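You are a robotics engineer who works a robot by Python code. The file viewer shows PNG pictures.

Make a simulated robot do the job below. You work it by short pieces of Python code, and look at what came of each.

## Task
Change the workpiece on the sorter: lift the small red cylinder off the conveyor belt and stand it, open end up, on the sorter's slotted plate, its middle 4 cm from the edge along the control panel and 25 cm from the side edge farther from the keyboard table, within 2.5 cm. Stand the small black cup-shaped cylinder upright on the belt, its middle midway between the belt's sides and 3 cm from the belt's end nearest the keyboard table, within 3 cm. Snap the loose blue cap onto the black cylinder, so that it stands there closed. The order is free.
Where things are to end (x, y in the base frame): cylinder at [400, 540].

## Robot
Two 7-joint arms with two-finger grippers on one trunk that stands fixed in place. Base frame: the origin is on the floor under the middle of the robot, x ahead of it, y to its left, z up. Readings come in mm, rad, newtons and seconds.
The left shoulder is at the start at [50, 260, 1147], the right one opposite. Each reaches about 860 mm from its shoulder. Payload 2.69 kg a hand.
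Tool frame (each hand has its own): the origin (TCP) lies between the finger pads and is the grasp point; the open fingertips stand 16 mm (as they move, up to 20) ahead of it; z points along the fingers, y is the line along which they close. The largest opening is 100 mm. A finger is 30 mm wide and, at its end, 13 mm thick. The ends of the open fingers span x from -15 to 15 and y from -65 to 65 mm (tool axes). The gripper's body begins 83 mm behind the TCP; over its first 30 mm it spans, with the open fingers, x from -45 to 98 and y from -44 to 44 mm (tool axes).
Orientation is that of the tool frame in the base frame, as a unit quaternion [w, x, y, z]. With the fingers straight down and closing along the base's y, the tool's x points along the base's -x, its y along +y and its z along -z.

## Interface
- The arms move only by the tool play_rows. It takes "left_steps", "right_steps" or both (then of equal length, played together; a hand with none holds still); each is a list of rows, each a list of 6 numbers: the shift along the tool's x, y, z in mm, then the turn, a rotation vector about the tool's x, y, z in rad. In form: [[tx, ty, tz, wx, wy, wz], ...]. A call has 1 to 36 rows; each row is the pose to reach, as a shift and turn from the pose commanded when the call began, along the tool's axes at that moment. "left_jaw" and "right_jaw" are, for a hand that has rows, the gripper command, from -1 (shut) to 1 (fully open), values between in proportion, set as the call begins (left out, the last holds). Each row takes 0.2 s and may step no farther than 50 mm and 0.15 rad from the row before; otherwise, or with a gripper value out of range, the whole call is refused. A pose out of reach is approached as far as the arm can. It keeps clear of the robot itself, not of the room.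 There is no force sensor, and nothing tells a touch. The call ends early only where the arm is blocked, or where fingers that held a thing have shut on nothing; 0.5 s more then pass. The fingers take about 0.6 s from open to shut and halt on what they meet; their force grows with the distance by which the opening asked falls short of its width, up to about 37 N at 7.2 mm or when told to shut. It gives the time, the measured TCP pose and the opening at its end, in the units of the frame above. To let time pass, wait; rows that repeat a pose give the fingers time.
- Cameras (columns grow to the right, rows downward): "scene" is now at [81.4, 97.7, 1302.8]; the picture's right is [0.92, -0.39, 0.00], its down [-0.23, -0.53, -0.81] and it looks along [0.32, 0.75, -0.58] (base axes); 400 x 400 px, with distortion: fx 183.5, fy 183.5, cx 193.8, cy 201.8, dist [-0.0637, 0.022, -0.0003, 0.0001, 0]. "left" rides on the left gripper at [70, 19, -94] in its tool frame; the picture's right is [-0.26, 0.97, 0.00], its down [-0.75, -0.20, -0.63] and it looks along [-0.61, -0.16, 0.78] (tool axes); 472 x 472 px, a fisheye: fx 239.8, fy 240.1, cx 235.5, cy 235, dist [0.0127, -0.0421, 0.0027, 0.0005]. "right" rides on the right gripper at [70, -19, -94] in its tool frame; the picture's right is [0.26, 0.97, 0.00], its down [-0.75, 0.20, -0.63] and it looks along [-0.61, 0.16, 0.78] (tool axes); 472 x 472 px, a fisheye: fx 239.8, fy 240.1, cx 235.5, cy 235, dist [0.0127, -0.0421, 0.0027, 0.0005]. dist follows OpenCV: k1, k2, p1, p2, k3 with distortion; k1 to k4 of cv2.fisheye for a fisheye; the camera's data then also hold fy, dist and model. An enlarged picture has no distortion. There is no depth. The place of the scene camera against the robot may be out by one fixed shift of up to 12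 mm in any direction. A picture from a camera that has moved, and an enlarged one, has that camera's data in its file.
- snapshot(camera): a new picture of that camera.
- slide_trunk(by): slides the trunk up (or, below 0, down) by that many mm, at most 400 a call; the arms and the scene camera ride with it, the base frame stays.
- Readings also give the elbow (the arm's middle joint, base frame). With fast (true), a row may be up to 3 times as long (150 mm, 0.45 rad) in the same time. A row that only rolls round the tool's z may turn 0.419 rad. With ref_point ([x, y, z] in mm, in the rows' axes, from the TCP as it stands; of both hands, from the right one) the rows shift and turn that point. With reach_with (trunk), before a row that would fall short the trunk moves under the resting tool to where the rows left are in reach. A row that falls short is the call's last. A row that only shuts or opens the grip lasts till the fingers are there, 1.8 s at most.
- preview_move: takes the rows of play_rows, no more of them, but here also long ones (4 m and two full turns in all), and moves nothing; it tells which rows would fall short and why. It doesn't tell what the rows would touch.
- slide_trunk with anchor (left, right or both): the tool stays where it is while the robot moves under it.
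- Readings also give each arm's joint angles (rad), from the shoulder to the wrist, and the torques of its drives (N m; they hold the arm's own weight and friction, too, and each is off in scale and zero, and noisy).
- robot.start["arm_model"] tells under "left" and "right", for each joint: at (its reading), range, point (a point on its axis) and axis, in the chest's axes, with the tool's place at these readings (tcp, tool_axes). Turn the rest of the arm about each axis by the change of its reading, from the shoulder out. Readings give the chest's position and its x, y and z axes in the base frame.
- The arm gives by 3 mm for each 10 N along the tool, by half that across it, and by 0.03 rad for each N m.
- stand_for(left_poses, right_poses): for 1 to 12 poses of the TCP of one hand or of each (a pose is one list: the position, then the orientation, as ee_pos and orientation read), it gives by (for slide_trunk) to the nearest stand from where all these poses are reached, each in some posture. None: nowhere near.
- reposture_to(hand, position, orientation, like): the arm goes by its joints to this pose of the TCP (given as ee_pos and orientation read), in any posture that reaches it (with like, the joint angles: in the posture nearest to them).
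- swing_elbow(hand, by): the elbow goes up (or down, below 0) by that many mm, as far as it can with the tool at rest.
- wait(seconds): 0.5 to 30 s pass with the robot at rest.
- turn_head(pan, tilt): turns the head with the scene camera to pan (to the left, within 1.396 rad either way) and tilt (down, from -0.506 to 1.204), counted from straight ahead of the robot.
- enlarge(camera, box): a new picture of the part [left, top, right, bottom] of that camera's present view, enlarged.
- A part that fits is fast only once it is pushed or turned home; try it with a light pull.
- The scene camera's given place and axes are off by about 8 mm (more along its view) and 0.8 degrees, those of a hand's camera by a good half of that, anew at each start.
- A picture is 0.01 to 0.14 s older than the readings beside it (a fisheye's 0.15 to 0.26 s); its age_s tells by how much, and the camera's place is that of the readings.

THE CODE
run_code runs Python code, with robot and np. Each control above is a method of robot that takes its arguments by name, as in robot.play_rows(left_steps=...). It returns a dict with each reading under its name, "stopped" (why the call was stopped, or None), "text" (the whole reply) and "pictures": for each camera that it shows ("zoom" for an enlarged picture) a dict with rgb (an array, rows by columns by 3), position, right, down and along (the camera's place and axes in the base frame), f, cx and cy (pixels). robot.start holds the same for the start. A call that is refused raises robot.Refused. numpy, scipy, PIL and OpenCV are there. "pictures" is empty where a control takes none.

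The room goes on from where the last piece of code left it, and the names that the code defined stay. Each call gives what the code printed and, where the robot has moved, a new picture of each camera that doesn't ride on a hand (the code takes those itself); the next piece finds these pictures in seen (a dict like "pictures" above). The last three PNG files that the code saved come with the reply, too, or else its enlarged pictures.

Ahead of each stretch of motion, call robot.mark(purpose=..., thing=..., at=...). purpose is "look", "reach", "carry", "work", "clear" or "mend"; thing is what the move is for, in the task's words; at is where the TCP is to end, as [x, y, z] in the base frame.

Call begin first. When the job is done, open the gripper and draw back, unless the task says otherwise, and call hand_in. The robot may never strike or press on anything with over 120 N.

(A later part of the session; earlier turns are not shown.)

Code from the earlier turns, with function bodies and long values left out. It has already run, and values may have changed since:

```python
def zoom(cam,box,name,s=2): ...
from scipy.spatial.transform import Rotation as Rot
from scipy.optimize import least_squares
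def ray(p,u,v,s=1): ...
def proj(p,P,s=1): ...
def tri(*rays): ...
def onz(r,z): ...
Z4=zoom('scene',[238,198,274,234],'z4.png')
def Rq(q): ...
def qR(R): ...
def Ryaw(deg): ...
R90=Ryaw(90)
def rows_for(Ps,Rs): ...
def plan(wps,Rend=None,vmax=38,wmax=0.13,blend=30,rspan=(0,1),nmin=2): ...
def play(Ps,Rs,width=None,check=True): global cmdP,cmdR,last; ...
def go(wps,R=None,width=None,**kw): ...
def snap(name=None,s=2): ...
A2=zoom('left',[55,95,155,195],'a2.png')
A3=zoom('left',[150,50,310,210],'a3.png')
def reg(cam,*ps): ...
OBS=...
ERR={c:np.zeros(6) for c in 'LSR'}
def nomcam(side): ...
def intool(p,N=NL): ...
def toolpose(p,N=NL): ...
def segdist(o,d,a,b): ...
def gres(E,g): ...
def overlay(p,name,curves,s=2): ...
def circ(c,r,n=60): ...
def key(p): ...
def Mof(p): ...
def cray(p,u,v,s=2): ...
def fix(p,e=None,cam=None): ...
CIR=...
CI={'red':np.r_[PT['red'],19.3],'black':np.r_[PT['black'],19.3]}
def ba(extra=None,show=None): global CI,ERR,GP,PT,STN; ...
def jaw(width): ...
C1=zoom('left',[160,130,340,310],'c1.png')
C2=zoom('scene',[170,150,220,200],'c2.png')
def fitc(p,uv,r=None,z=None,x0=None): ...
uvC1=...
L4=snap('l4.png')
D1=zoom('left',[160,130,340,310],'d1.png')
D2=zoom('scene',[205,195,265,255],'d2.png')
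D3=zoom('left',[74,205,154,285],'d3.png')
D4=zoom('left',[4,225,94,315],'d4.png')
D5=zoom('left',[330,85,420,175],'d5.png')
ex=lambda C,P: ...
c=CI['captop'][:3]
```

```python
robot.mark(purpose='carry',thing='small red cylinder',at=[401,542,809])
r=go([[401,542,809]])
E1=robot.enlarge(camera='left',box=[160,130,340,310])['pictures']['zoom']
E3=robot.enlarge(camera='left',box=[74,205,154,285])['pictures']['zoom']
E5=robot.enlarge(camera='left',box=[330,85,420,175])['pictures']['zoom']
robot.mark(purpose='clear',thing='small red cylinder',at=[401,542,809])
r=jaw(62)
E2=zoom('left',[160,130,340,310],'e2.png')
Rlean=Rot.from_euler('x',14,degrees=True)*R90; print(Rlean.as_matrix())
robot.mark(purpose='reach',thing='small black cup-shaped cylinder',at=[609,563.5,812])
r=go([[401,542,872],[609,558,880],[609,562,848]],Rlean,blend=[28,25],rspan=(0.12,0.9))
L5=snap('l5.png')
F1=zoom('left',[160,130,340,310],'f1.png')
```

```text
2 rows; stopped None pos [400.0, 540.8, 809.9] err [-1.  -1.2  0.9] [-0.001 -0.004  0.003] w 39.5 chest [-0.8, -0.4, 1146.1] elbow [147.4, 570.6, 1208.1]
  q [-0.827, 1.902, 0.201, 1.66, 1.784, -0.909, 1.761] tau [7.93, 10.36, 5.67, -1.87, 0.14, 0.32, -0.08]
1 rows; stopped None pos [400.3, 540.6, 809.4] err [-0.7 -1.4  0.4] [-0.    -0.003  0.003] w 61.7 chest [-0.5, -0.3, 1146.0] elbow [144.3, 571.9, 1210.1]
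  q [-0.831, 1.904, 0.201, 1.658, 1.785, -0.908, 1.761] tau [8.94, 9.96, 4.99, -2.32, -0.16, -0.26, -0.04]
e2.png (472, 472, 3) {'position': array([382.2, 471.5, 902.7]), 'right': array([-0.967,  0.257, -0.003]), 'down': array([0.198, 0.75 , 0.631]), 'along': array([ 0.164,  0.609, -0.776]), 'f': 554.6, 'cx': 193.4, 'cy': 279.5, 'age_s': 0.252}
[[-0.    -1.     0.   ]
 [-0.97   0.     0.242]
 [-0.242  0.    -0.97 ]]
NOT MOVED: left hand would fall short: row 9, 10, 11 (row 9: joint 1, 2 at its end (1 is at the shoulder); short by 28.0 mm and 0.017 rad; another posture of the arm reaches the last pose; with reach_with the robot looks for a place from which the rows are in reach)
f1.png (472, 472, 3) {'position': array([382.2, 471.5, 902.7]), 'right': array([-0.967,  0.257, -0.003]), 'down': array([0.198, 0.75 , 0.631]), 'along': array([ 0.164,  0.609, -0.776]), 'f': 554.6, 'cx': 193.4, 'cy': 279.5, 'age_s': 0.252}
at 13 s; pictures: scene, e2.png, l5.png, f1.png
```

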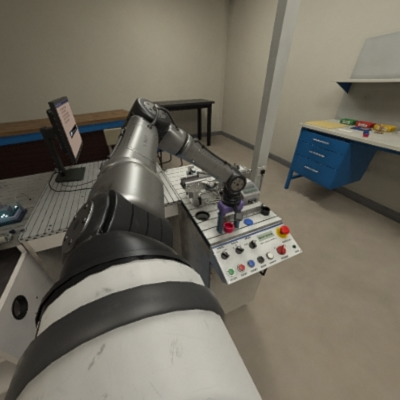

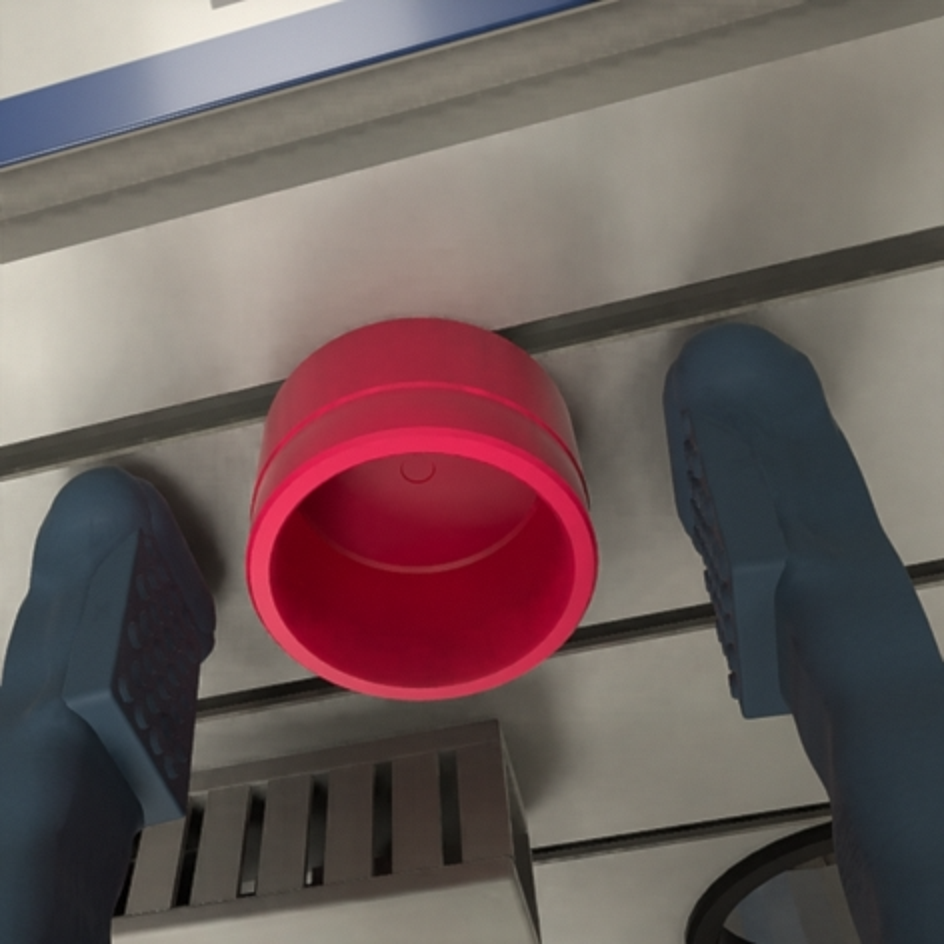

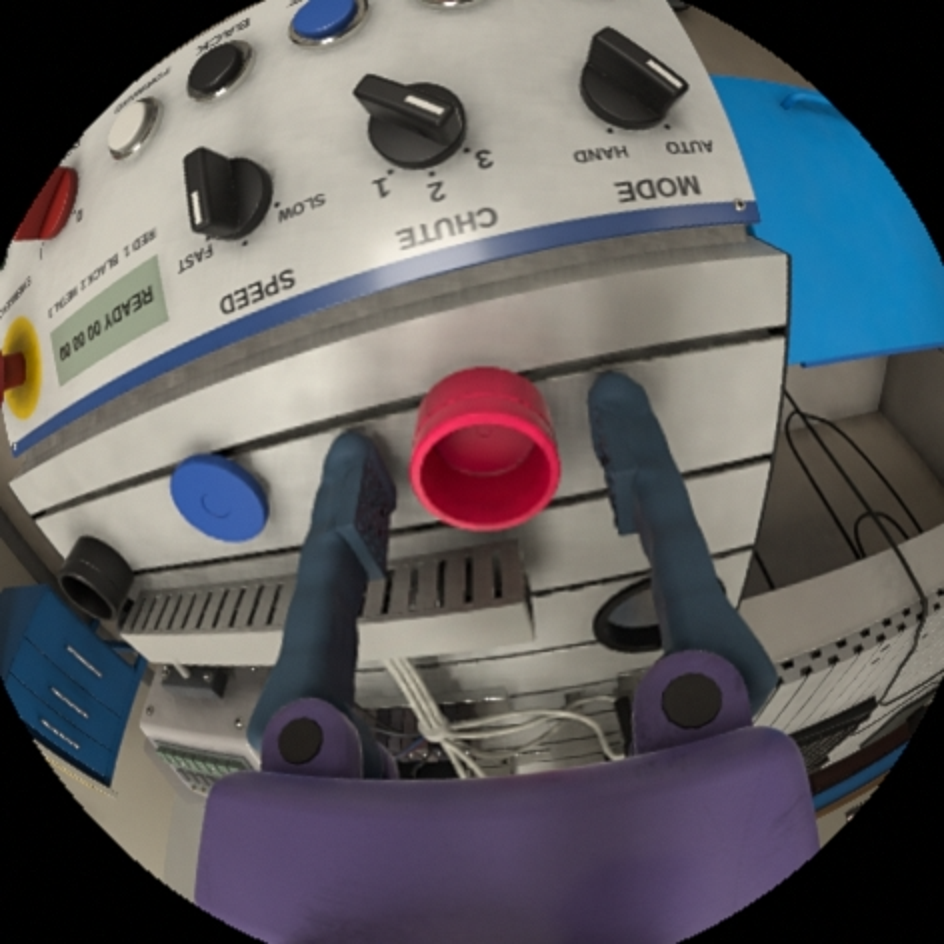

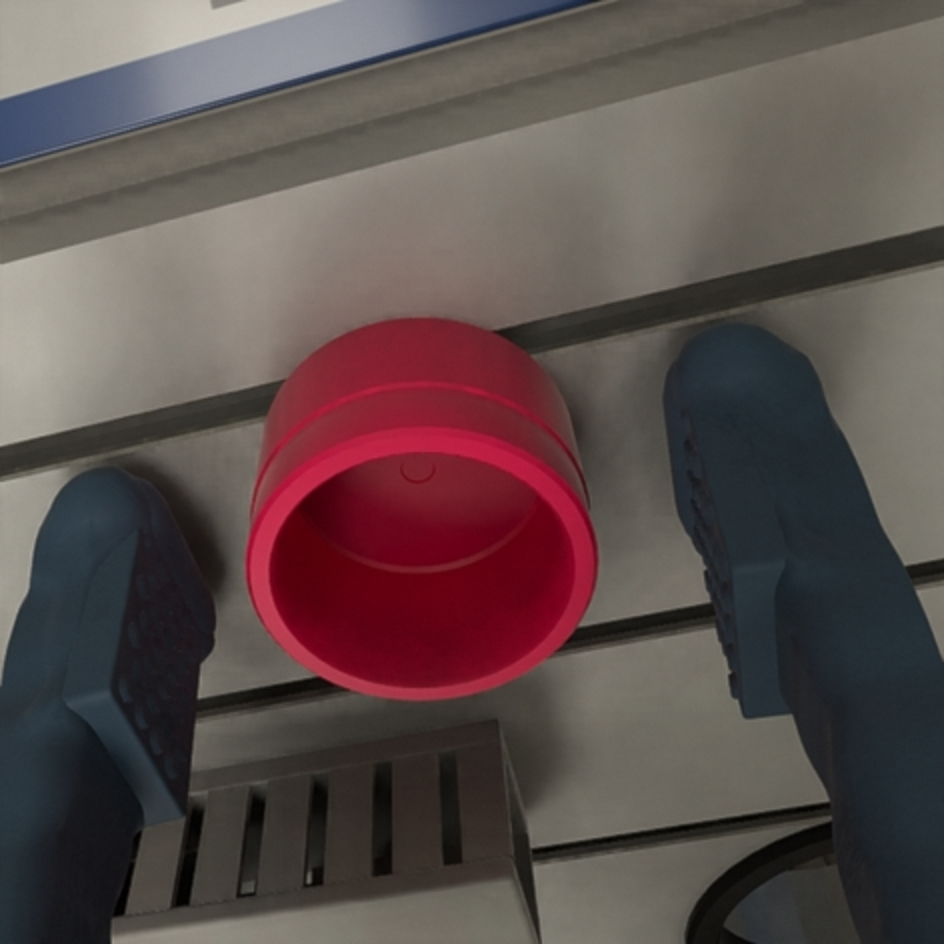

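```python
AM=robot.start['arm_model']['left']
q_at=np.array(AM['at']);RNG=np.array(AM['range']);PTS=np.array(AM['point']);AXS=np.array(AM['axis']);AXS/=np.linalg.norm(AXS,axis=1)[:,None]
TCP0=np.array(AM['tcp']);TA=np.array(AM['tool_axes']).T
def rod(a,t):
    K=np.array([[0,-a[2],a[1]],[a[2],0,-a[0]],[-a[1],a[0],0]]);return np.eye(3)+np.sin(t)*K+(1-np.cos(t))*K@K
def fk(q,cz=1146.5):
    R=np.eye(3);t=np.array([0,0,cz]);J=[]
    for i in range(7):
        J.append(R@PTS[i]+t)
        Ri=rod(AXS[i],q[i]-q_at[i]); t=t+R@(PTS[i]-Ri@PTS[i]); R=R@Ri
    return R@TCP0+t,R@TA,np.array(J)
print(fk(last['left_joint angles'])[0])
def ik(P,R,q0,cz=1146.5,w=0.5):
    Rm=R.as_matrix()
    def res(q):
        p,M,_=fk(q,cz); return np.r_[p-P,200*(M-Rm).ravel(),w*(q-q0)]
    s=least_squares(res,np.clip(q0,RNG[:,0]+.051,RNG[:,1]-.051),bounds=(RNG[:,0]+.05,RNG[:,1]-.05))
    return s.x,np.linalg.norm(s.fun[:12])
rng=np.random.default_rng(0)
for nm,P,R in (('black',[609,563,812],Rlean),('belt lean',[326,780,930],Rlean),('belt',[326,780,945],R90),('cap',[501,541,807],R90)):
    sol=[]
    for i in range(40):
        q,e=ik(np.array(P,float),R,rng.uniform(RNG[:,0],RNG[:,1]))
        if e<1.5: sol.append(q)
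    print(nm)
    for q in sorted(sol,key=lambda q:(q[5]>0,q[0]))[::2]: print('  ',q.round(2),fk(q)[2][3].round(0))
def pv(path,Rs): return robot.preview_move(left_steps=rows_for(path,Rs))['text']
print(pv([[401,542,872],[505,535,870],[605,550,870],[605,550,820]],[R90]*4))
print(pv([[401,542,872],[609,558,880],[609,562,812]],[R90,Rlean,Rlean]))
```

```text
[400.752 541.996 809.371]
black
   [ 0.98  0.39  0.15  0.65 -0.14 -1.59  1.16] [314. 388. 995.]
   [ 0.99  0.35  0.26  0.65 -0.26 -1.58  1.12] [319. 378. 994.]
   [ 1.1   0.67 -0.82  0.65  0.76 -1.49  1.45] [ 295.  452. 1036.]
   [ 1.36  0.09  1.65  0.65 -1.68 -1.2   0.86] [ 369.  311. 1077.]
   [ 1.45  0.11  1.91  0.65 -1.95 -1.12  0.88] [ 372.  316. 1100.]
   [ 1.    0.54 -0.33  0.65 -2.81  1.57 -1.82] [ 301.  425. 1008.]
   [ 1.04  0.62 -0.6   0.65 -2.56  1.53 -1.75] [ 297.  442. 1022.]
   [ 1.07  0.65 -0.73  0.65 -2.46  1.51 -1.72] [ 296.  448. 1030.]
   [ 1.16  0.14  1.03  0.65  2.09  1.42 -2.24] [ 351.  324. 1025.]
   [ 1.34  0.74 -1.58  0.65 -1.79  1.32 -1.59] [ 301.  467. 1087.]
   [ 1.43  0.73 -1.85  0.65 -1.59  1.25 -1.59] [ 306.  465. 1104.]
   [ 1.62  0.24  2.52  0.65  0.47  0.96 -2.09] [ 368.  349. 1145.]
belt lean
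   [-0.84  2.48 -0.91  1.28 -2.81 -0.7   0.35] [ 245.  475. 1305.]
   [-0.8   1.44  0.88  1.28  1.23 -1.52  1.18] [  38.  589. 1117.]
   [-0.58  2.3  -0.72  1.28  2.79 -0.7   0.77] [ 177.  515. 1314.]
   [-0.39  2.15 -0.61  1.28  2.36 -0.81  1.  ] [ 130.  542. 1299.]
   [ 0.16  1.06  0.57  1.28  0.58 -1.88  0.89] [  91.  554. 1000.]
   [ 0.65  0.7   0.86  1.28 -0.27 -1.96  0.38] [208. 484. 961.]
   [ 0.86  0.58  1.02  1.28 -0.61 -1.87  0.18] [258. 455. 979.]
   [ 1.02  0.5   1.16  1.28 -0.86 -1.76  0.05] [ 294.  435. 1008.]
   [ 1.79  1.67 -1.82  1.28  1.33 -1.45  1.2 ] [  38.  590. 1139.]
   [ 2.26  1.7  -2.2   1.28  1.25 -1.51  1.18] [  38.  589. 1121.]
   [ 2.58  0.85  2.43  1.28  2.75 -0.71  0.79] [ 174.  517. 1314.]
   [ 0.07  1.85 -0.55  1.28 -1.38  1.13 -1.93] [  61.  580. 1229.]
   [ 1.31  1.67 -1.4   1.28 -1.75  1.4  -1.93] [  39.  590. 1153.]
   [ 1.51  1.67 -1.57  1.28 -1.78  1.42 -1.94] [  38.  590. 1147.]
   [ 1.83  1.67 -1.85  1.28 -1.82  1.45 -1.94] [  38.  590. 1138.]
   [ 2.73  0.97  2.52  1.28 -0.74  0.79 -2.16] [ 136.  539. 1302.]
belt
   [-1.1   2.47 -1.12  1.01 -2.33 -1.21  0.12] [ 274.  480. 1250.]
   [-0.16  1.79 -0.24  1.01  1.98 -1.36  0.95] [  80.  583. 1210.]
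   [ 0.38  1.18  0.4   1.01  0.78 -1.96  0.84] [ 111.  568. 1043.]
   [ 0.93  1.58 -0.92  1.01  1.57 -1.58  1.  ] [  68.  590. 1148.]
   [ 1.12  0.68  1.12  1.01 -0.83 -1.94  0.12] [ 276.  480. 1048.]
   [ 1.77  0.6   1.75  1.01 -1.87 -1.41  0.  ] [ 306.  463. 1194.]
   [ 1.97  0.65  1.95  1.01 -2.2  -1.26  0.08] [ 285.  474. 1237.]
   [-0.6   2.18 -0.63  1.01 -0.24  1.08 -2.54] [ 164.  538. 1284.]
   [-0.4   2.01 -0.44  1.01 -0.7   1.17 -2.33] [ 118.  563. 1261.]
   [-0.25  1.88 -0.31  1.01 -0.99  1.28 -2.23] [  92.  577. 1232.]
   [ 0.38  1.18  0.4   1.01 -2.36  1.96 -2.3 ] [ 111.  568. 1043.]
   [ 1.76  1.58 -1.75  1.01 -1.58  1.58 -2.14] [  68.  590. 1146.]
   [ 2.13  0.71  2.11  1.01  0.64  1.16 -2.95] [ 258.  489. 1265.]
   [ 2.23  0.76  2.2   1.01  0.46  1.11 -2.87] [ 239.  499. 1276.]
cap
   [ 0.54  0.66  0.03  1.26  0.56 -1.87  1.35] [201. 462. 932.]
   [ 0.55  0.55  0.18  1.26  0.37 -1.93  1.24] [214. 434. 918.]
   [ 0.71  1.03 -0.66  1.26  1.15 -1.57  1.61] [ 180.  536. 1020.]
   [ 1.32 -0.08  1.63  1.26 -1.35 -1.42  0.37] [ 370.  253. 1063.]
   [ 1.48 -0.05  1.87  1.26 -1.58 -1.26  0.35] [ 379.  262. 1111.]
   [ 1.53  1.14 -1.94  1.26  1.68 -1.18  1.68] [ 204.  552. 1133.]
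   [ 0.54  0.68  0.    1.26 -2.54  1.86 -1.77] [198. 467. 936.]
   [ 0.55  0.81 -0.2   1.26 -2.33  1.77 -1.66] [187. 497. 961.]
   [ 0.93  1.12 -1.04  1.26 -1.81  1.44 -1.48] [ 184.  549. 1059.]
   [ 1.28  1.16 -1.56  1.26 -1.6   1.28 -1.46] [ 194.  555. 1103.]
   [ 1.62  1.12 -2.09  1.26 -1.4   1.13 -1.47] [ 209.  550. 1145.]
   [ 1.86  1.02 -2.52  1.26 -1.16  0.98 -1.53] [ 230.  535. 1184.]
   [ 1.86  1.02 -2.52  1.26 -1.16  0.98 -1.53] [ 230.  535. 1184.]
left hand would fall short: row 3, 4 (row 3: joint 1 at its end (1 is at the shoulder); short by 39.0 mm and 0.0 rad; another posture of the arm reaches the last pose; with reach_with the robot looks for a place from which the rows are in reach)
left hand would fall short: row 2, 3 (row 2: joint 1, 2 at its end (1 is at the shoulder); short by 27.0 mm and 0.035 rad; another posture of the arm reaches the last pose; with reach_with the robot looks for a place from which the rows are in reach)
at 13 s; pictures: scene
```

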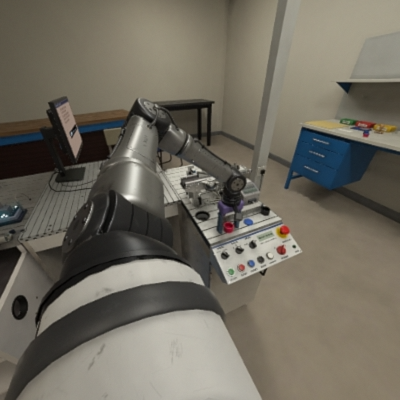

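```python
qn=np.array(last['left_joint angles'])
for za,zb in ((890,890),(920,900)):
  qa,e=ik(np.array([401,542,za*1.]),R90,qn); print('qa',qa,e,fk(qa)[2][3])
  for seed in ([1.1,0.67,-0.82,0.65,0.76,-1.49,1.45],[1.25,0.72,-1.25,0.65,1.1,-1.4,1.5],[1.4,0.73,-1.7,0.65,1.45,-1.3,1.55],[1.6,0.73,-2.1,0.65,1.8,-1.2,1.5]):
    qb,e=ik(np.array([609,558,zb*1.]),Rlean,np.array(seed)); print(' qb',qb.round(2),round(e,2),fk(qb)[2][3].round(0))
    print('   ',[tuple(int(x) for x in fk(qa+(qb-qa)*t)[0])+(int(np.degrees(np.arccos(-fk(qa+(qb-qa)*t)[1][2,2]))),) for t in np.linspace(0,1,9)[1:-1]])
```

```text
qa [-0.444  1.881  0.039  1.726  1.807 -1.122  1.748] 0.0017513643252030783 [ 111.627  574.07  1229.428]
 qb [ 1.18  0.72 -0.81  0.8   0.77 -1.67  1.47] 0.0 [ 292.  468. 1060.]
    [(401, 605, 892, 4), (399, 648, 879, 6), (406, 670, 855, 6), (426, 670, 829, 5), (460, 654, 813, 4), (506, 626, 814, 5), (558, 593, 838, 8)]
 qb [ 1.33  0.79 -1.25  0.8   1.1  -1.56  1.55] 0.0 [ 289.  482. 1095.]
    [(393, 602, 884, 2), (386, 639, 862, 3), (392, 651, 831, 3), (414, 644, 802, 2), (452, 625, 787, 1), (501, 600, 793, 0), (556, 576, 826, 5)]
 qb [ 1.53  0.81 -1.71  0.8   1.42 -1.43  1.59] 0.0 [ 292.  485. 1133.]
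    [(384, 599, 874, 1), (373, 627, 842, 3), (378, 628, 802, 6), (402, 611, 770, 8), (443, 587, 756, 8), (495, 566, 767, 5), (553, 555, 810, 4)]
 qb [ 1.7   0.76 -2.15  0.8   1.74 -1.29  1.59] 0.0 [ 300.  475. 1168.]
    [(375, 594, 863, 3), (360, 610, 818, 8), (365, 597, 770, 12), (390, 569, 734, 15), (432, 540, 721, 15), (487, 525, 737, 10), (548, 531, 790, 4)]
qa [-0.331  1.923 -0.027  1.736  1.863 -1.161  1.73 ] 0.002000494450949402 [ 105.829  569.935 1247.191]
 qb [ 1.19  0.73 -0.81  0.81  0.77 -1.69  1.47] 0.0 [ 293.  469. 1064.]
    [(402, 603, 920, 4), (403, 645, 904, 6), (411, 667, 878, 6), (431, 669, 851, 6), (466, 654, 833, 4), (510, 627, 832, 5), (560, 594, 853, 8)]
 qb [ 1.35  0.8  -1.24  0.81  1.1  -1.58  1.55] 0.0 [ 289.  483. 1099.]
    [(394, 600, 912, 2), (390, 637, 887, 4), (397, 650, 854, 4), (419, 644, 824, 3), (457, 626, 807, 2), (504, 601, 811, 0), (557, 577, 840, 5)]
 qb [ 1.54  0.81 -1.71  0.81  1.42 -1.45  1.59] 0.0 [ 291.  486. 1137.]
    [(386, 598, 902, 2), (377, 626, 867, 4), (383, 628, 825, 7), (408, 613, 791, 8), (448, 590, 775, 8), (499, 569, 784, 5), (554, 557, 824, 4)]
 qb [ 1.72  0.76 -2.15  0.81  1.74 -1.31  1.59] 0.0 [ 299.  476. 1173.]
    [(377, 593, 890, 4), (364, 610, 842, 8), (371, 598, 793, 13), (397, 571, 755, 16), (439, 544, 740, 15), (491, 529, 754, 10), (551, 534, 804, 4)]
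at 13 s; pictures: none, as the robot has not moved
```

```python
def pvplan(wps,R,**kw):
    Ps,Rs=plan(wps,R,**kw); return len(Ps),pv(Ps,Rs)[:150]
for via in ([370,542,872],[340,542,872],[310,542,865],[340,500,860],[300,480,860],[360,450,860],[401,400,860],[360,600,870]):
    print(via,pvplan([[401,542,860],via,[609,558,880],[609,563,812]],Rlean,blend=[20,25,25],rspan=(0.3,0.85)))
```

```text
[370, 542, 872] (13, 'left hand would fall short: row 10, 11, 12, 13 (row 10: joint 1, 2 at its end (1 is at the shoulder); short by 31.0 mm and 0.035 rad; another posture ')
[340, 542, 872] (14, 'left hand would fall short: row 11, 12, 13, 14 (row 11: joint 1, 2 at its end (1 is at the shoulder); short by 28.0 mm and 0.035 rad; another posture ')
[310, 542, 865] (16, 'left hand would fall short: row 13, 14, 15, 16 (row 13: joint 1, 2 at its end (1 is at the shoulder); short by 30.0 mm and 0.017 rad; another posture ')
[340, 500, 860] (15, 'left hand would fall short: row 12, 13, 14, 15 (row 12: joint 1, 2 at its end (1 is at the shoulder); short by 30.0 mm and 0.017 rad; another posture ')
[300, 480, 860] (17, 'left hand would fall short: row 14, 15, 16, 17 (row 14: joint 1, 2 at its end (1 is at the shoulder); short by 28.0 mm and 0.017 rad; another posture ')
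[360, 450, 860] (15, 'left hand would fall short: row 12, 13, 14, 15 (row 12: joint 1, 2 at its end (1 is at the shoulder); short by 29.0 mm and 0.017 rad; another posture ')
[401, 400, 860] (16, 'left hand would fall short: row 13, 14, 15, 16 (row 13: joint 1, 2 at its end (1 is at the shoulder); short by 30.0 mm and 0.017 rad; another posture ')
[360, 600, 870] (14, 'left hand would fall short: row 11, 12, 13, 14 (row 11: joint 1, 2 at its end (1 is at the shoulder); short by 31.0 mm and 0.035 rad; another posture ')
at 13 s; pictures: scene
```

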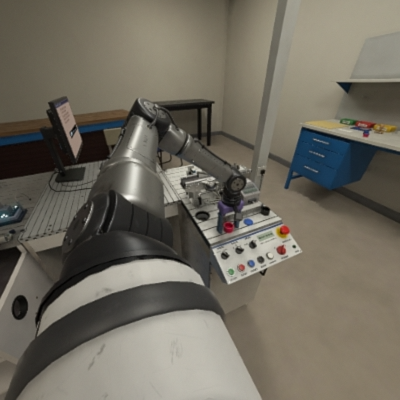

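```python
for via in ([401,542,960],[401,542,1060],[350,542,1000],[330,600,1070],[362,700,990],[362,784,990]):
    print(via,pvplan([[401,542,870],via,[609,558,900],[609,563,812]],Rlean,blend=[20,40,25],rspan=(0.3,0.85)))
    print('    long',pv([[401,542,870],via,[609,558,900],[609,563,812]],[R90,R90,Rlean,Rlean])[:120])
# where does the elbow circle pass through the shoulder's singular line?
for z in (860,875,890,920):
    def res(x):
        q=np.r_[0.0,x[:6]]; p,M,J=fk(q)
        a3=rod(AXS[0],q[0]-q_at[0])@rod(AXS[1],q[1]-q_at[1])@AXS[2]
        return np.r_[p-[x[6],542,z],200*(M-R90.as_matrix()).ravel(),300*a3[[0,2]]]
    s=least_squares(res,[1.7,0,1.8,1.6,-1.3,1.8,360]);print(z,s.x.round(2),round(s.cost,3),fk(np.r_[0,s.x[:6]])[2][3])
```

```text
[401, 542, 960] (15, 'left hand would fall short: row 11, 12, 13, 14, 15 (row 11: joint 1, 2 at its end (1 is at the shoulder); short by 7.0 mm and 0.0 rad; another posture')
    long left hand would fall short: row 3, 4 (row 3: joint 1, 2 at its end (1 is at the shoulder); short by 16.0 mm and 0.017 ra
[401, 542, 1060] (19, 'left hand would fall short: row 15, 16, 17, 18, 19 (row 15: joint 1, 2 at its end (1 is at the shoulder); short by 10.0 mm and 0.0 rad; another postur')
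    long left hand would fall short: row 3, 4 (row 3: joint 1, 2 at its end (1 is at the shoulder); short by 15.0 mm and 0.017 ra
[350, 542, 1000] (17, 'left hand would fall short: row 14, 15, 16, 17 (row 14: joint 1, 2 at its end (1 is at the shoulder); short by 37.0 mm and 0.017 rad; another posture ')
    long left hand would fall short: row 3, 4 (row 3: joint 1, 2 at its end (1 is at the shoulder); short by 14.0 mm and 0.017 ra
[330, 600, 1070] (21, 'left hand would fall short: row 17, 18, 19, 20, 21 (row 17: joint 1, 2 at its end (1 is at the shoulder); short by 7.0 mm and 0.0 rad; another posture')
    long left hand would fall short: row 3, 4 (row 3: joint 1, 2 at its end (1 is at the shoulder); short by 16.0 mm and 0.017 ra
[362, 700, 990] (20, 'left hand would fall short: row 16, 17, 18, 19, 20 (row 16: joint 1, 2 at its end (1 is at the shoulder); short by 11.0 mm and 0.0 rad; another postur')
    long left hand would fall short: row 3, 4 (row 3: joint 1, 2 at its end (1 is at the shoulder); short by 18.0 mm and 0.017 ra
[362, 784, 990] (23, 'left hand would fall short: row 19, 20, 21, 22, 23 (row 19: joint 1, 2 at its end (1 is at the shoulder); short by 13.0 mm and 0.0 rad; another postur')
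    long left hand would fall short: row 3, 4 (row 3: joint 1, 2 at its end (1 is at the shoulder); short by 24.0 mm and 0.017 ra
860 [  1.57  -0.24   1.78   1.52  -1.33   1.79 377.1 ] 0.0 [  69.424  590.021 1141.605]
875 [  1.57  -0.2    1.78   1.53  -1.38   1.79 380.48] 0.0 [  69.627  590.021 1142.497]
890 [  1.57  -0.15   1.78   1.54  -1.42   1.79 383.15] 0.0 [  69.789  590.021 1143.39 ]
920 [  1.57  -0.06   1.78   1.56  -1.51   1.78 386.42] 0.0 [  69.988  590.021 1145.174]
at 13 s; pictures: scene
```

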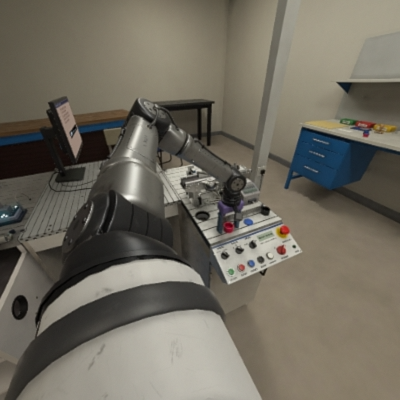

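```python
robot.mark(purpose='clear',thing='small red cylinder',at=[373,542,888])
r=go([[401,542,858],[373,542,888]],R90,blend=14)
qn=np.array(r['left_joint angles']); pn,Mn,Jn=fk(qn)
for q1 in (0.3,0.8,1.2,1.5,1.9):
    def res(x):
        p,M,J=fk(np.r_[q1,x]); return np.r_[p-pn,200*(M-Mn).ravel()]
    s=least_squares(res,[1.62,-0.15-q1,1.8,1.55,-1.4,1.8]);dz=fk(np.r_[q1,s.x])[2][3][2]-Jn[3][2];print(q1,s.x.round(2),round(s.cost,3),'elbow dz',dz.round(1))
print(pvplan([[609,558,885],[609,563,812]],Rlean,blend=25,rspan=(0.0,0.8)))
```

```text
4 rows; stopped None pos [372.6, 543.1, 887.0] err [-0.4  1.1 -1. ] [-0.    -0.003  0.003] w 62.5 chest [-0.5, 0.1, 1146.2] elbow [74.1, 583.2, 1205.5]
  q [-0.093, 1.77, -0.237, 1.813, 1.693, -1.201, 1.778] tau [7.04, 14.92, 7.52, -1.9, -0.08, 0.0, -0.03]
0.3 [ 1.64 -0.51  1.81  1.58 -1.35  1.79] 0.0 elbow dz -42.2
0.8 [ 1.61 -0.98  1.81  1.55 -1.38  1.79] 0.0 elbow dz -53.7
1.2 [ 1.6  -1.37  1.81  1.54 -1.4   1.79] 0.0 elbow dz -58.3
1.5 [ 1.6  -1.66  1.81  1.53 -1.41  1.79] 0.0 elbow dz -61.1
1.9 [ 1.61 -2.05  1.81  1.52 -1.42  1.79] 0.0 elbow dz -65.4
(11, 'every row is in reach')
at 14 s; pictures: scene
```

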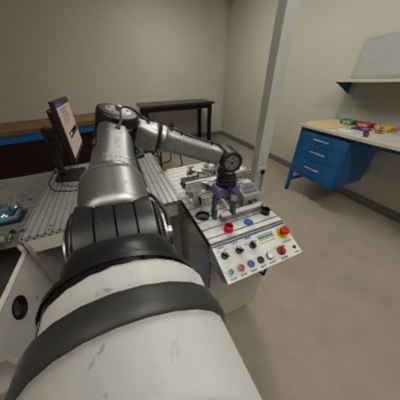

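```python
for z in (875,885,900,920):
    for vm in (38,25,15):
        print(z,vm,pvplan([[609,558,z],[609,562,848]],Rlean,blend=25,rspan=(0.0,0.9),vmax=vm))
print(pvplan([[609,558,895],[609,563,812],[609,555,900],[400,600,985],[326,780,985],[326,780,930]],Rlean,blend=[25,1,30,50,25],rspan=(0.0,0.22)))
```

```text
875 38 (10, 'every row is in reach')
875 25 (14, 'every row is in reach')
875 15 (21, 'every row is in reach')
885 38 (10, 'every row is in reach')
885 25 (14, 'every row is in reach')
885 15 (21, 'every row is in reach')
900 38 (11, 'every row is in reach')
900 25 (15, 'every row is in reach')
900 15 (22, 'every row is in reach')
920 38 (11, 'every row is in reach')
920 25 (15, 'every row is in reach')
920 15 (23, 'every row is in reach')
(26, 'every row is in reach')
at 14 s; pictures: scene
```

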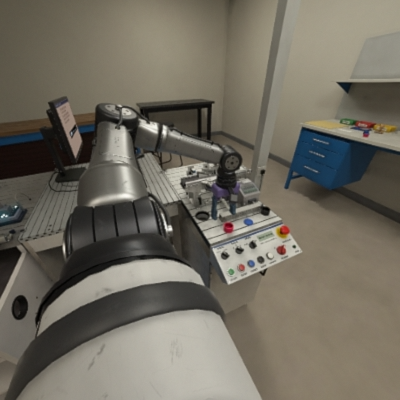

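```python
robot.mark(purpose='reach',thing='small black cup-shaped cylinder',at=[609,563.5,812])
r=go([[609,558,895],[609,562,852]],Rlean,blend=30,rspan=(0.0,0.9),vmax=32)
L5=snap('l5.png')
F1=zoom('left',[160,130,340,310],'f1.png')
```

```text
12 rows; stopped None pos [608.0, 561.1, 852.2] err [-1.  -0.9  0.2] [ 0.001 -0.001 -0.   ] w 62.5 chest [-0.5, -0.1, 1146.0] elbow [290.3, 459.6, 1043.2]
  q [1.117, 0.695, -0.771, 0.744, 0.735, -1.599, 1.45] tau [16.84, 6.14, 4.5, 3.62, -0.18, 0.14, 0.01]
f1.png (472, 472, 3) {'position': array([590.7, 470.7, 926.5]), 'right': array([-0.966,  0.25 ,  0.063]), 'down': array([0.201, 0.576, 0.792]), 'along': array([ 0.162,  0.778, -0.607]), 'f': 554.6, 'cx': 193.4, 'cy': 279.5, 'age_s': 0.225}
at 18 s; pictures: scene, l5.png, f1.png
```

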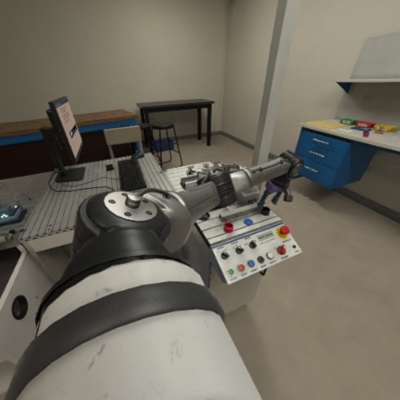

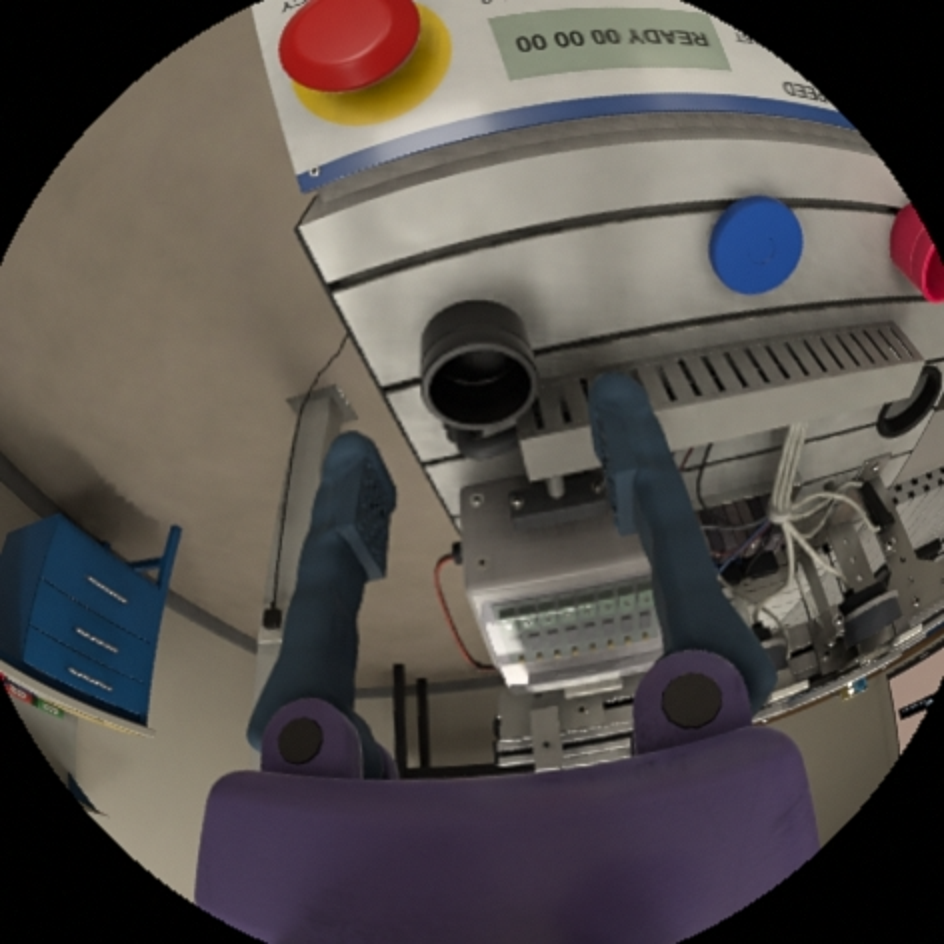

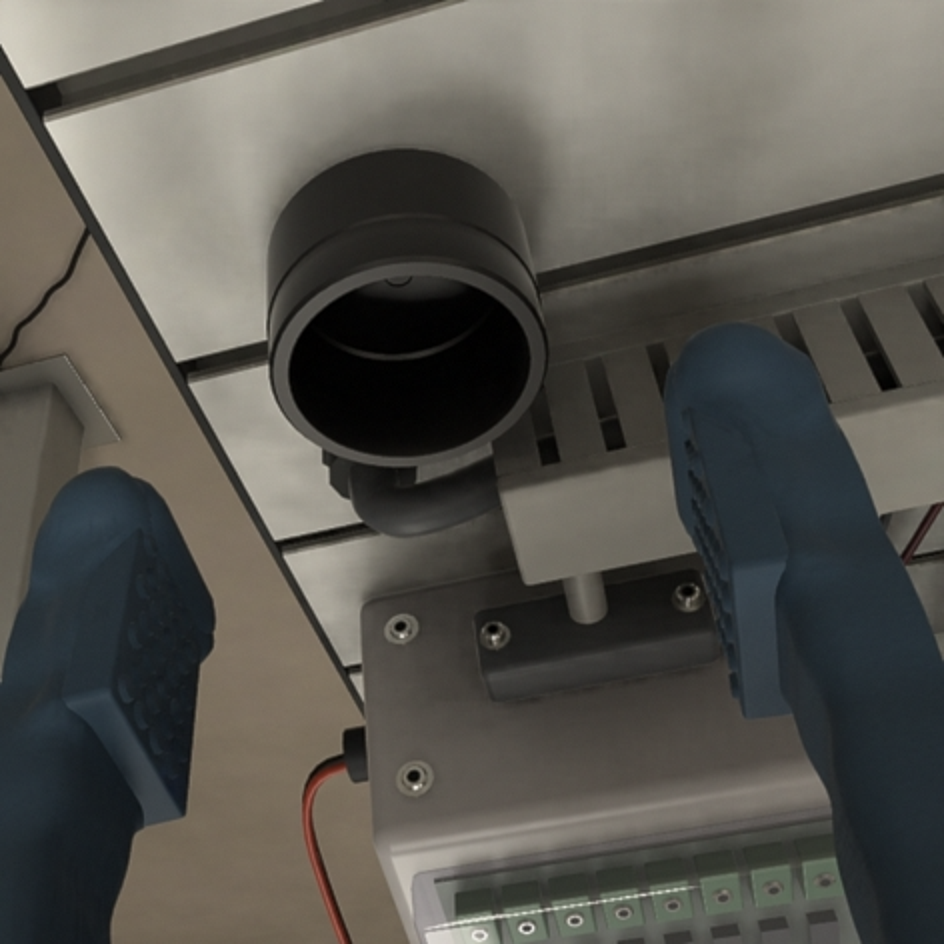

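```python
uvF1=[(270,372),(285,322),(335,279),(410,261),(480,273),(530,310),(548,358),(530,408),(480,450),(405,468),(335,455),(287,418)]
cb,e=fitc(fix(F1),uvF1,r=19.7,x0=CI['black'][:3]);print(cb,e)
F2=robot.enlarge(camera='left',box=[338,82,418,162])['pictures']['zoom']
assert np.linalg.norm(cb-CI['black'][:3])<4
robot.mark(purpose='reach',thing='small black cup-shaped cylinder',at=[609,563.5,812])
r=go([[609,563.5,812]],vmax=20)
r=jaw(0)
H1=zoom('left',[160,130,340,310],'h1.png')
H2=zoom('scene',[240,185,290,235],'h2.png')
```

```text
[609.59 568.12 811.95] 0.23
4 rows; stopped None pos [609.0, 563.6, 811.8] err [ 0.   0.1 -0.2] [ 0.001 -0.001 -0.   ] w 62.5 chest [-0.5, -0.1, 1146.0] elbow [296.7, 447.4, 1032.6]
  q [1.08, 0.654, -0.768, 0.654, 0.719, -1.504, 1.435] tau [16.94, 6.21, 3.85, 3.81, -0.33, 0.13, -0.01]
1 rows; stopped None pos [608.9, 563.6, 811.7] err [-0.1  0.1 -0.3] [ 0.001 -0.001 -0.   ] w 40.3 chest [-0.5, -0.1, 1146.0] elbow [296.7, 447.4, 1032.6]
  q [1.08, 0.654, -0.768, 0.654, 0.719, -1.504, 1.435] tau [17.32, 5.77, 3.81, 3.36, -0.28, 0.08, -0.04]
h1.png (472, 472, 3) {'position': array([591.3, 471.5, 885.2]), 'right': array([-0.966,  0.251,  0.062]), 'down': array([0.201, 0.577, 0.792]), 'along': array([ 0.163,  0.777, -0.608]), 'f': 554.6, 'cx': 193.4, 'cy': 279.5, 'age_s': 0.251}
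h2.png (400, 400, 3) {'position': array([  81.4,   97.8, 1302.8]), 'right': array([ 0.921, -0.39 ,  0.   ]), 'down': array([-0.226, -0.534, -0.815]), 'along': array([ 0.318,  0.75 , -0.58 ]), 'f': 1422.3, 'cx': -359.5, 'cy': 134.8, 'age_s': 0.039}
at 20 s; pictures: scene, h1.png, h2.png
```

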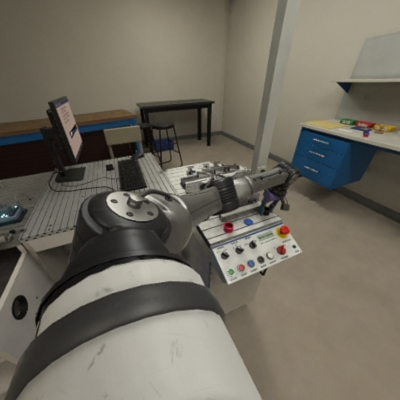

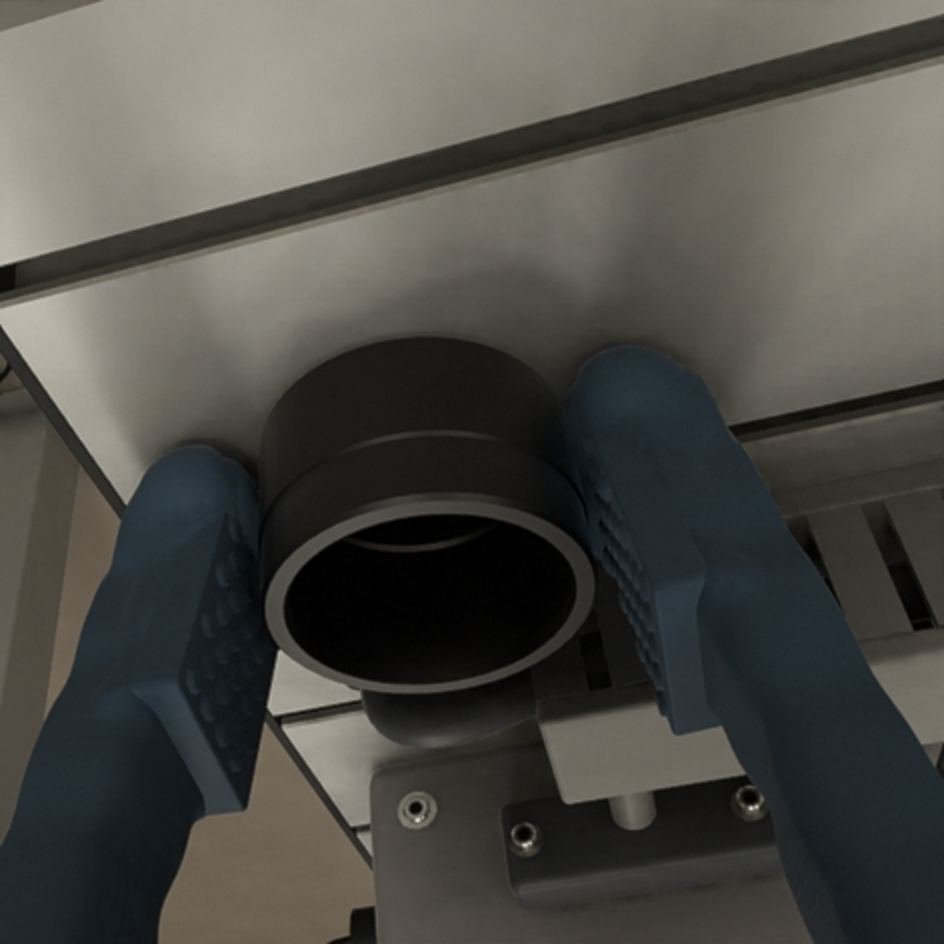

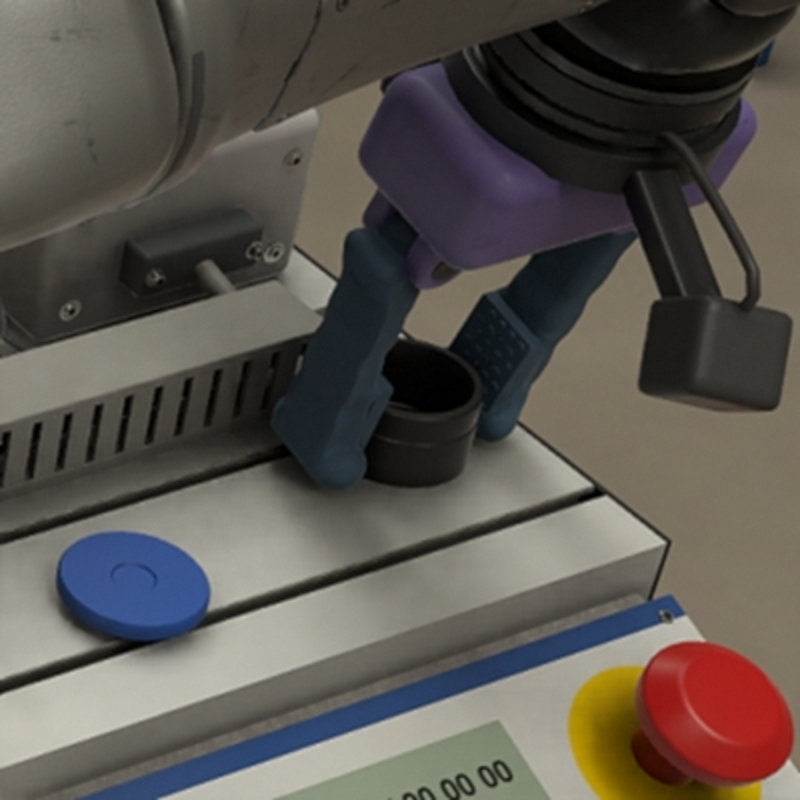

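```python
uvH1=[(265,610),(285,558),(345,516),(430,500),(510,510),(572,542),(595,585),(575,635),(515,676),(420,695),(340,684),(285,652)]
cb,e=fitc(fix(H1),uvH1,r=19.7,x0=CI['black'][:3]);print(cb,e,'rel TCP',cb-toolpose(H1)[0])
robot.mark(purpose='carry',thing='small black cup-shaped cylinder',at=[326,776,929])
r=go([[609,558,890],[480,635,985],[326,776,995],[326,776,952]],Rlean,blend=[35,70,21])
L6=snap('l6.png')
I1=zoom('left',[160,130,340,310],'i1.png')
I2=zoom('scene',[165,150,215,200],'i2.png')
```

```text
[610.77 567.81 812.12] 0.59 rel TCP [0.699 5.698 1.261]
16 rows; stopped None pos [326.0, 776.3, 951.3] err [ 0.   0.3 -0.7] [ 0.001 -0.001 -0.   ] w 40.3 chest [-0.5, 0.0, 1145.6] elbow [37.3, 590.4, 1184.9]
  q [0.648, 1.728, -0.81, 1.3, 1.504, -1.367, 1.223] tau [5.01, 16.13, 7.23, -1.6, -0.21, 0.21, 0.0]
i1.png (472, 472, 3) {'position': array([ 307. ,  684.9, 1025.9]), 'right': array([-0.966,  0.249,  0.063]), 'down': array([0.201, 0.577, 0.792]), 'along': array([ 0.161,  0.778, -0.607]), 'f': 554.6, 'cx': 193.4, 'cy': 279.5, 'age_s': 0.251}
i2.png (400, 400, 3) {'position': array([  81.4,   97.8, 1302.4]), 'right': array([ 0.921, -0.39 ,  0.   ]), 'down': array([-0.226, -0.534, -0.815]), 'along': array([ 0.318,  0.75 , -0.58 ]), 'f': 1459.4, 'cx': 230.1, 'cy': 414.5, 'age_s': 0.039}
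at 23 s; pictures: scene, l6.png, i1.png, i2.png
```

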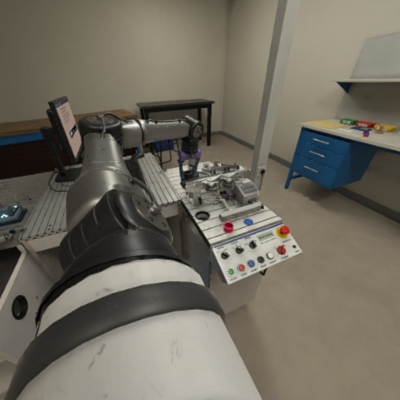

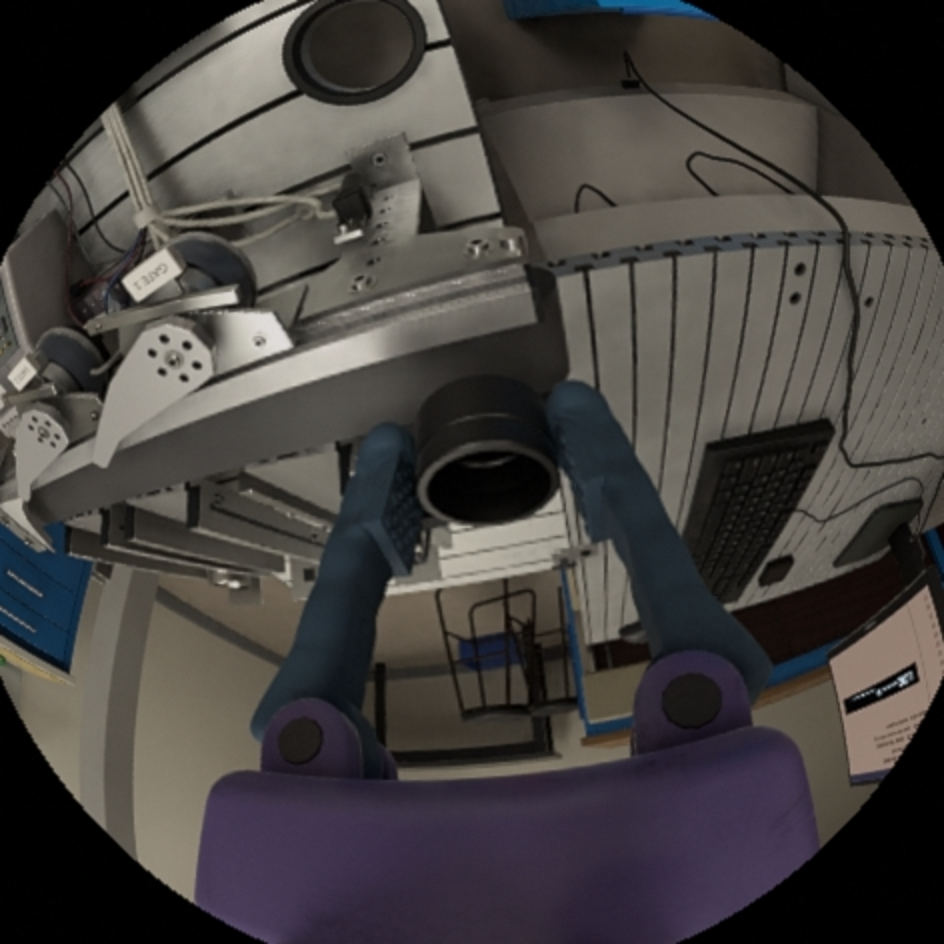

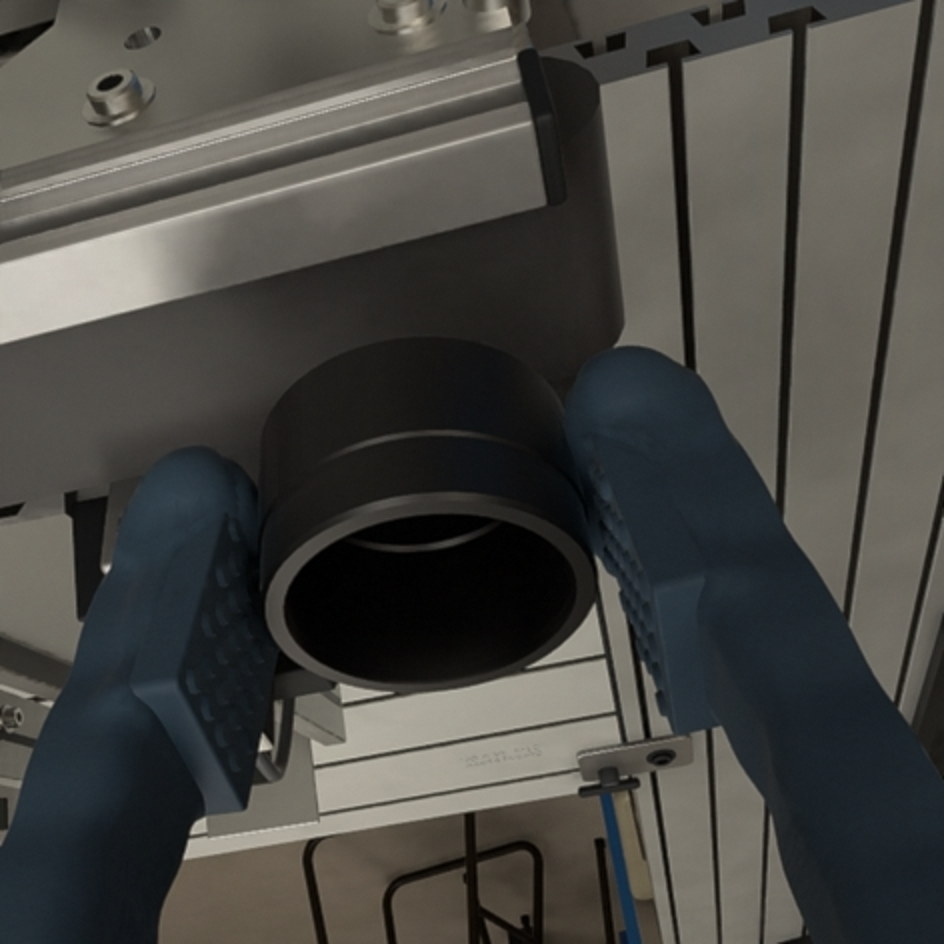

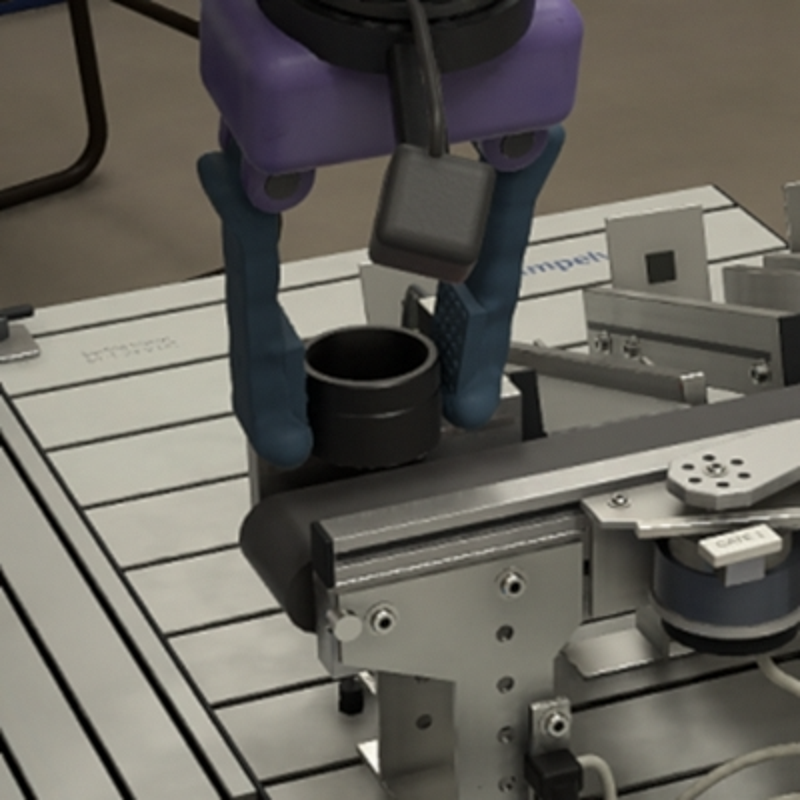

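```python
pI=fix(I1)
print('rail',onz(ray(pI,533,122,2),916.3),onz(ray(pI,548,206,2),917.3),onz(ray(pI,0,343,2),917.3),'sA',onz(ray(pI,110,84,2),893.7))
print('roller',onz(ray(pI,598,90,2),890),onz(ray(pI,625,318,2),890))
def fitcyl(p,sets,x0,fixt=False):
    # sets: (uv list, radius, depth below the top)
    def res(x):
        n=np.array([0,0,1.]) if fixt else np.array([x[3],x[4],1.]);n/=np.linalg.norm(n);out=[]
        for uv,r,h in sets:
            c=x[:3]-h*n
            for u,v in uv:
                o,d=ray(p,u,v,2);Q=o+d*((c-o)@n)/(d@n);out.append(np.linalg.norm(Q-c)-r)
        return out
    s=least_squares(res,np.r_[x0,0,0]);return s.x.round(3),np.abs(s.fun).max().round(2)
base=[(275,402),(310,366),(360,344),(420,337),(480,345),(530,369),(556,395)]
for rr in (19.0,19.3,19.7):
    print(rr,fitcyl(pI,[(uvH1,rr,0)],[326,780,952]),fitcyl(pI,[(uvH1,rr,0),(base,20,24.3)],[326,780,952]))
    print('   before grip',fitcyl(fix(F1),[(uvF1,rr,0)],[609,566,812]),fitcyl(fix(F1),[(uvF1,rr,0),([(280,215),(320,172),(360,154),(405,148),(450,156),(490,178),(515,207)],20,24.3)],[609,566,812]))
```

```text
rail [303.151 745.233 916.3  ] [303.05  755.791 917.3  ] [373.578 755.488 917.3  ] sA [352.894 739.014 893.7  ]
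roller [292.542 759.722 890.   ] [292.179 800.562 890.   ]
19.0 (array([325.9  , 778.258, 954.928,   0.024,  -0.017]), np.float64(0.22)) (array([325.992, 778.135, 954.993,   0.017,  -0.014]), np.float64(0.41))
   before grip (array([609.07 , 564.252, 816.134,   0.025,  -0.004]), np.float64(0.13)) (array([609.294, 565.528, 814.726,   0.008,  -0.023]), np.float64(0.44))
19.3 (array([326.16 , 779.903, 953.761,   0.024,  -0.017]), np.float64(0.22)) (array([326.073, 778.602, 954.655,   0.02 ,  -0.003]), np.float64(0.48))
   before grip (array([609.322, 565.899, 814.345,   0.025,  -0.004]), np.float64(0.14)) (array([609.411, 566.279, 813.912,   0.011,  -0.008]), np.float64(0.27))
19.7 (array([326.506, 782.095, 952.205,   0.024,  -0.017]), np.float64(0.23)) (array([326.176, 779.192, 954.228,   0.023,   0.01 ]), np.float64(0.75))
   before grip (array([609.658, 568.095, 811.959,   0.025,  -0.004]), np.float64(0.14)) (array([609.559, 567.227, 812.882,   0.015,   0.011]), np.float64(0.32))
at 23 s; pictures: none, as the robot has not moved
```

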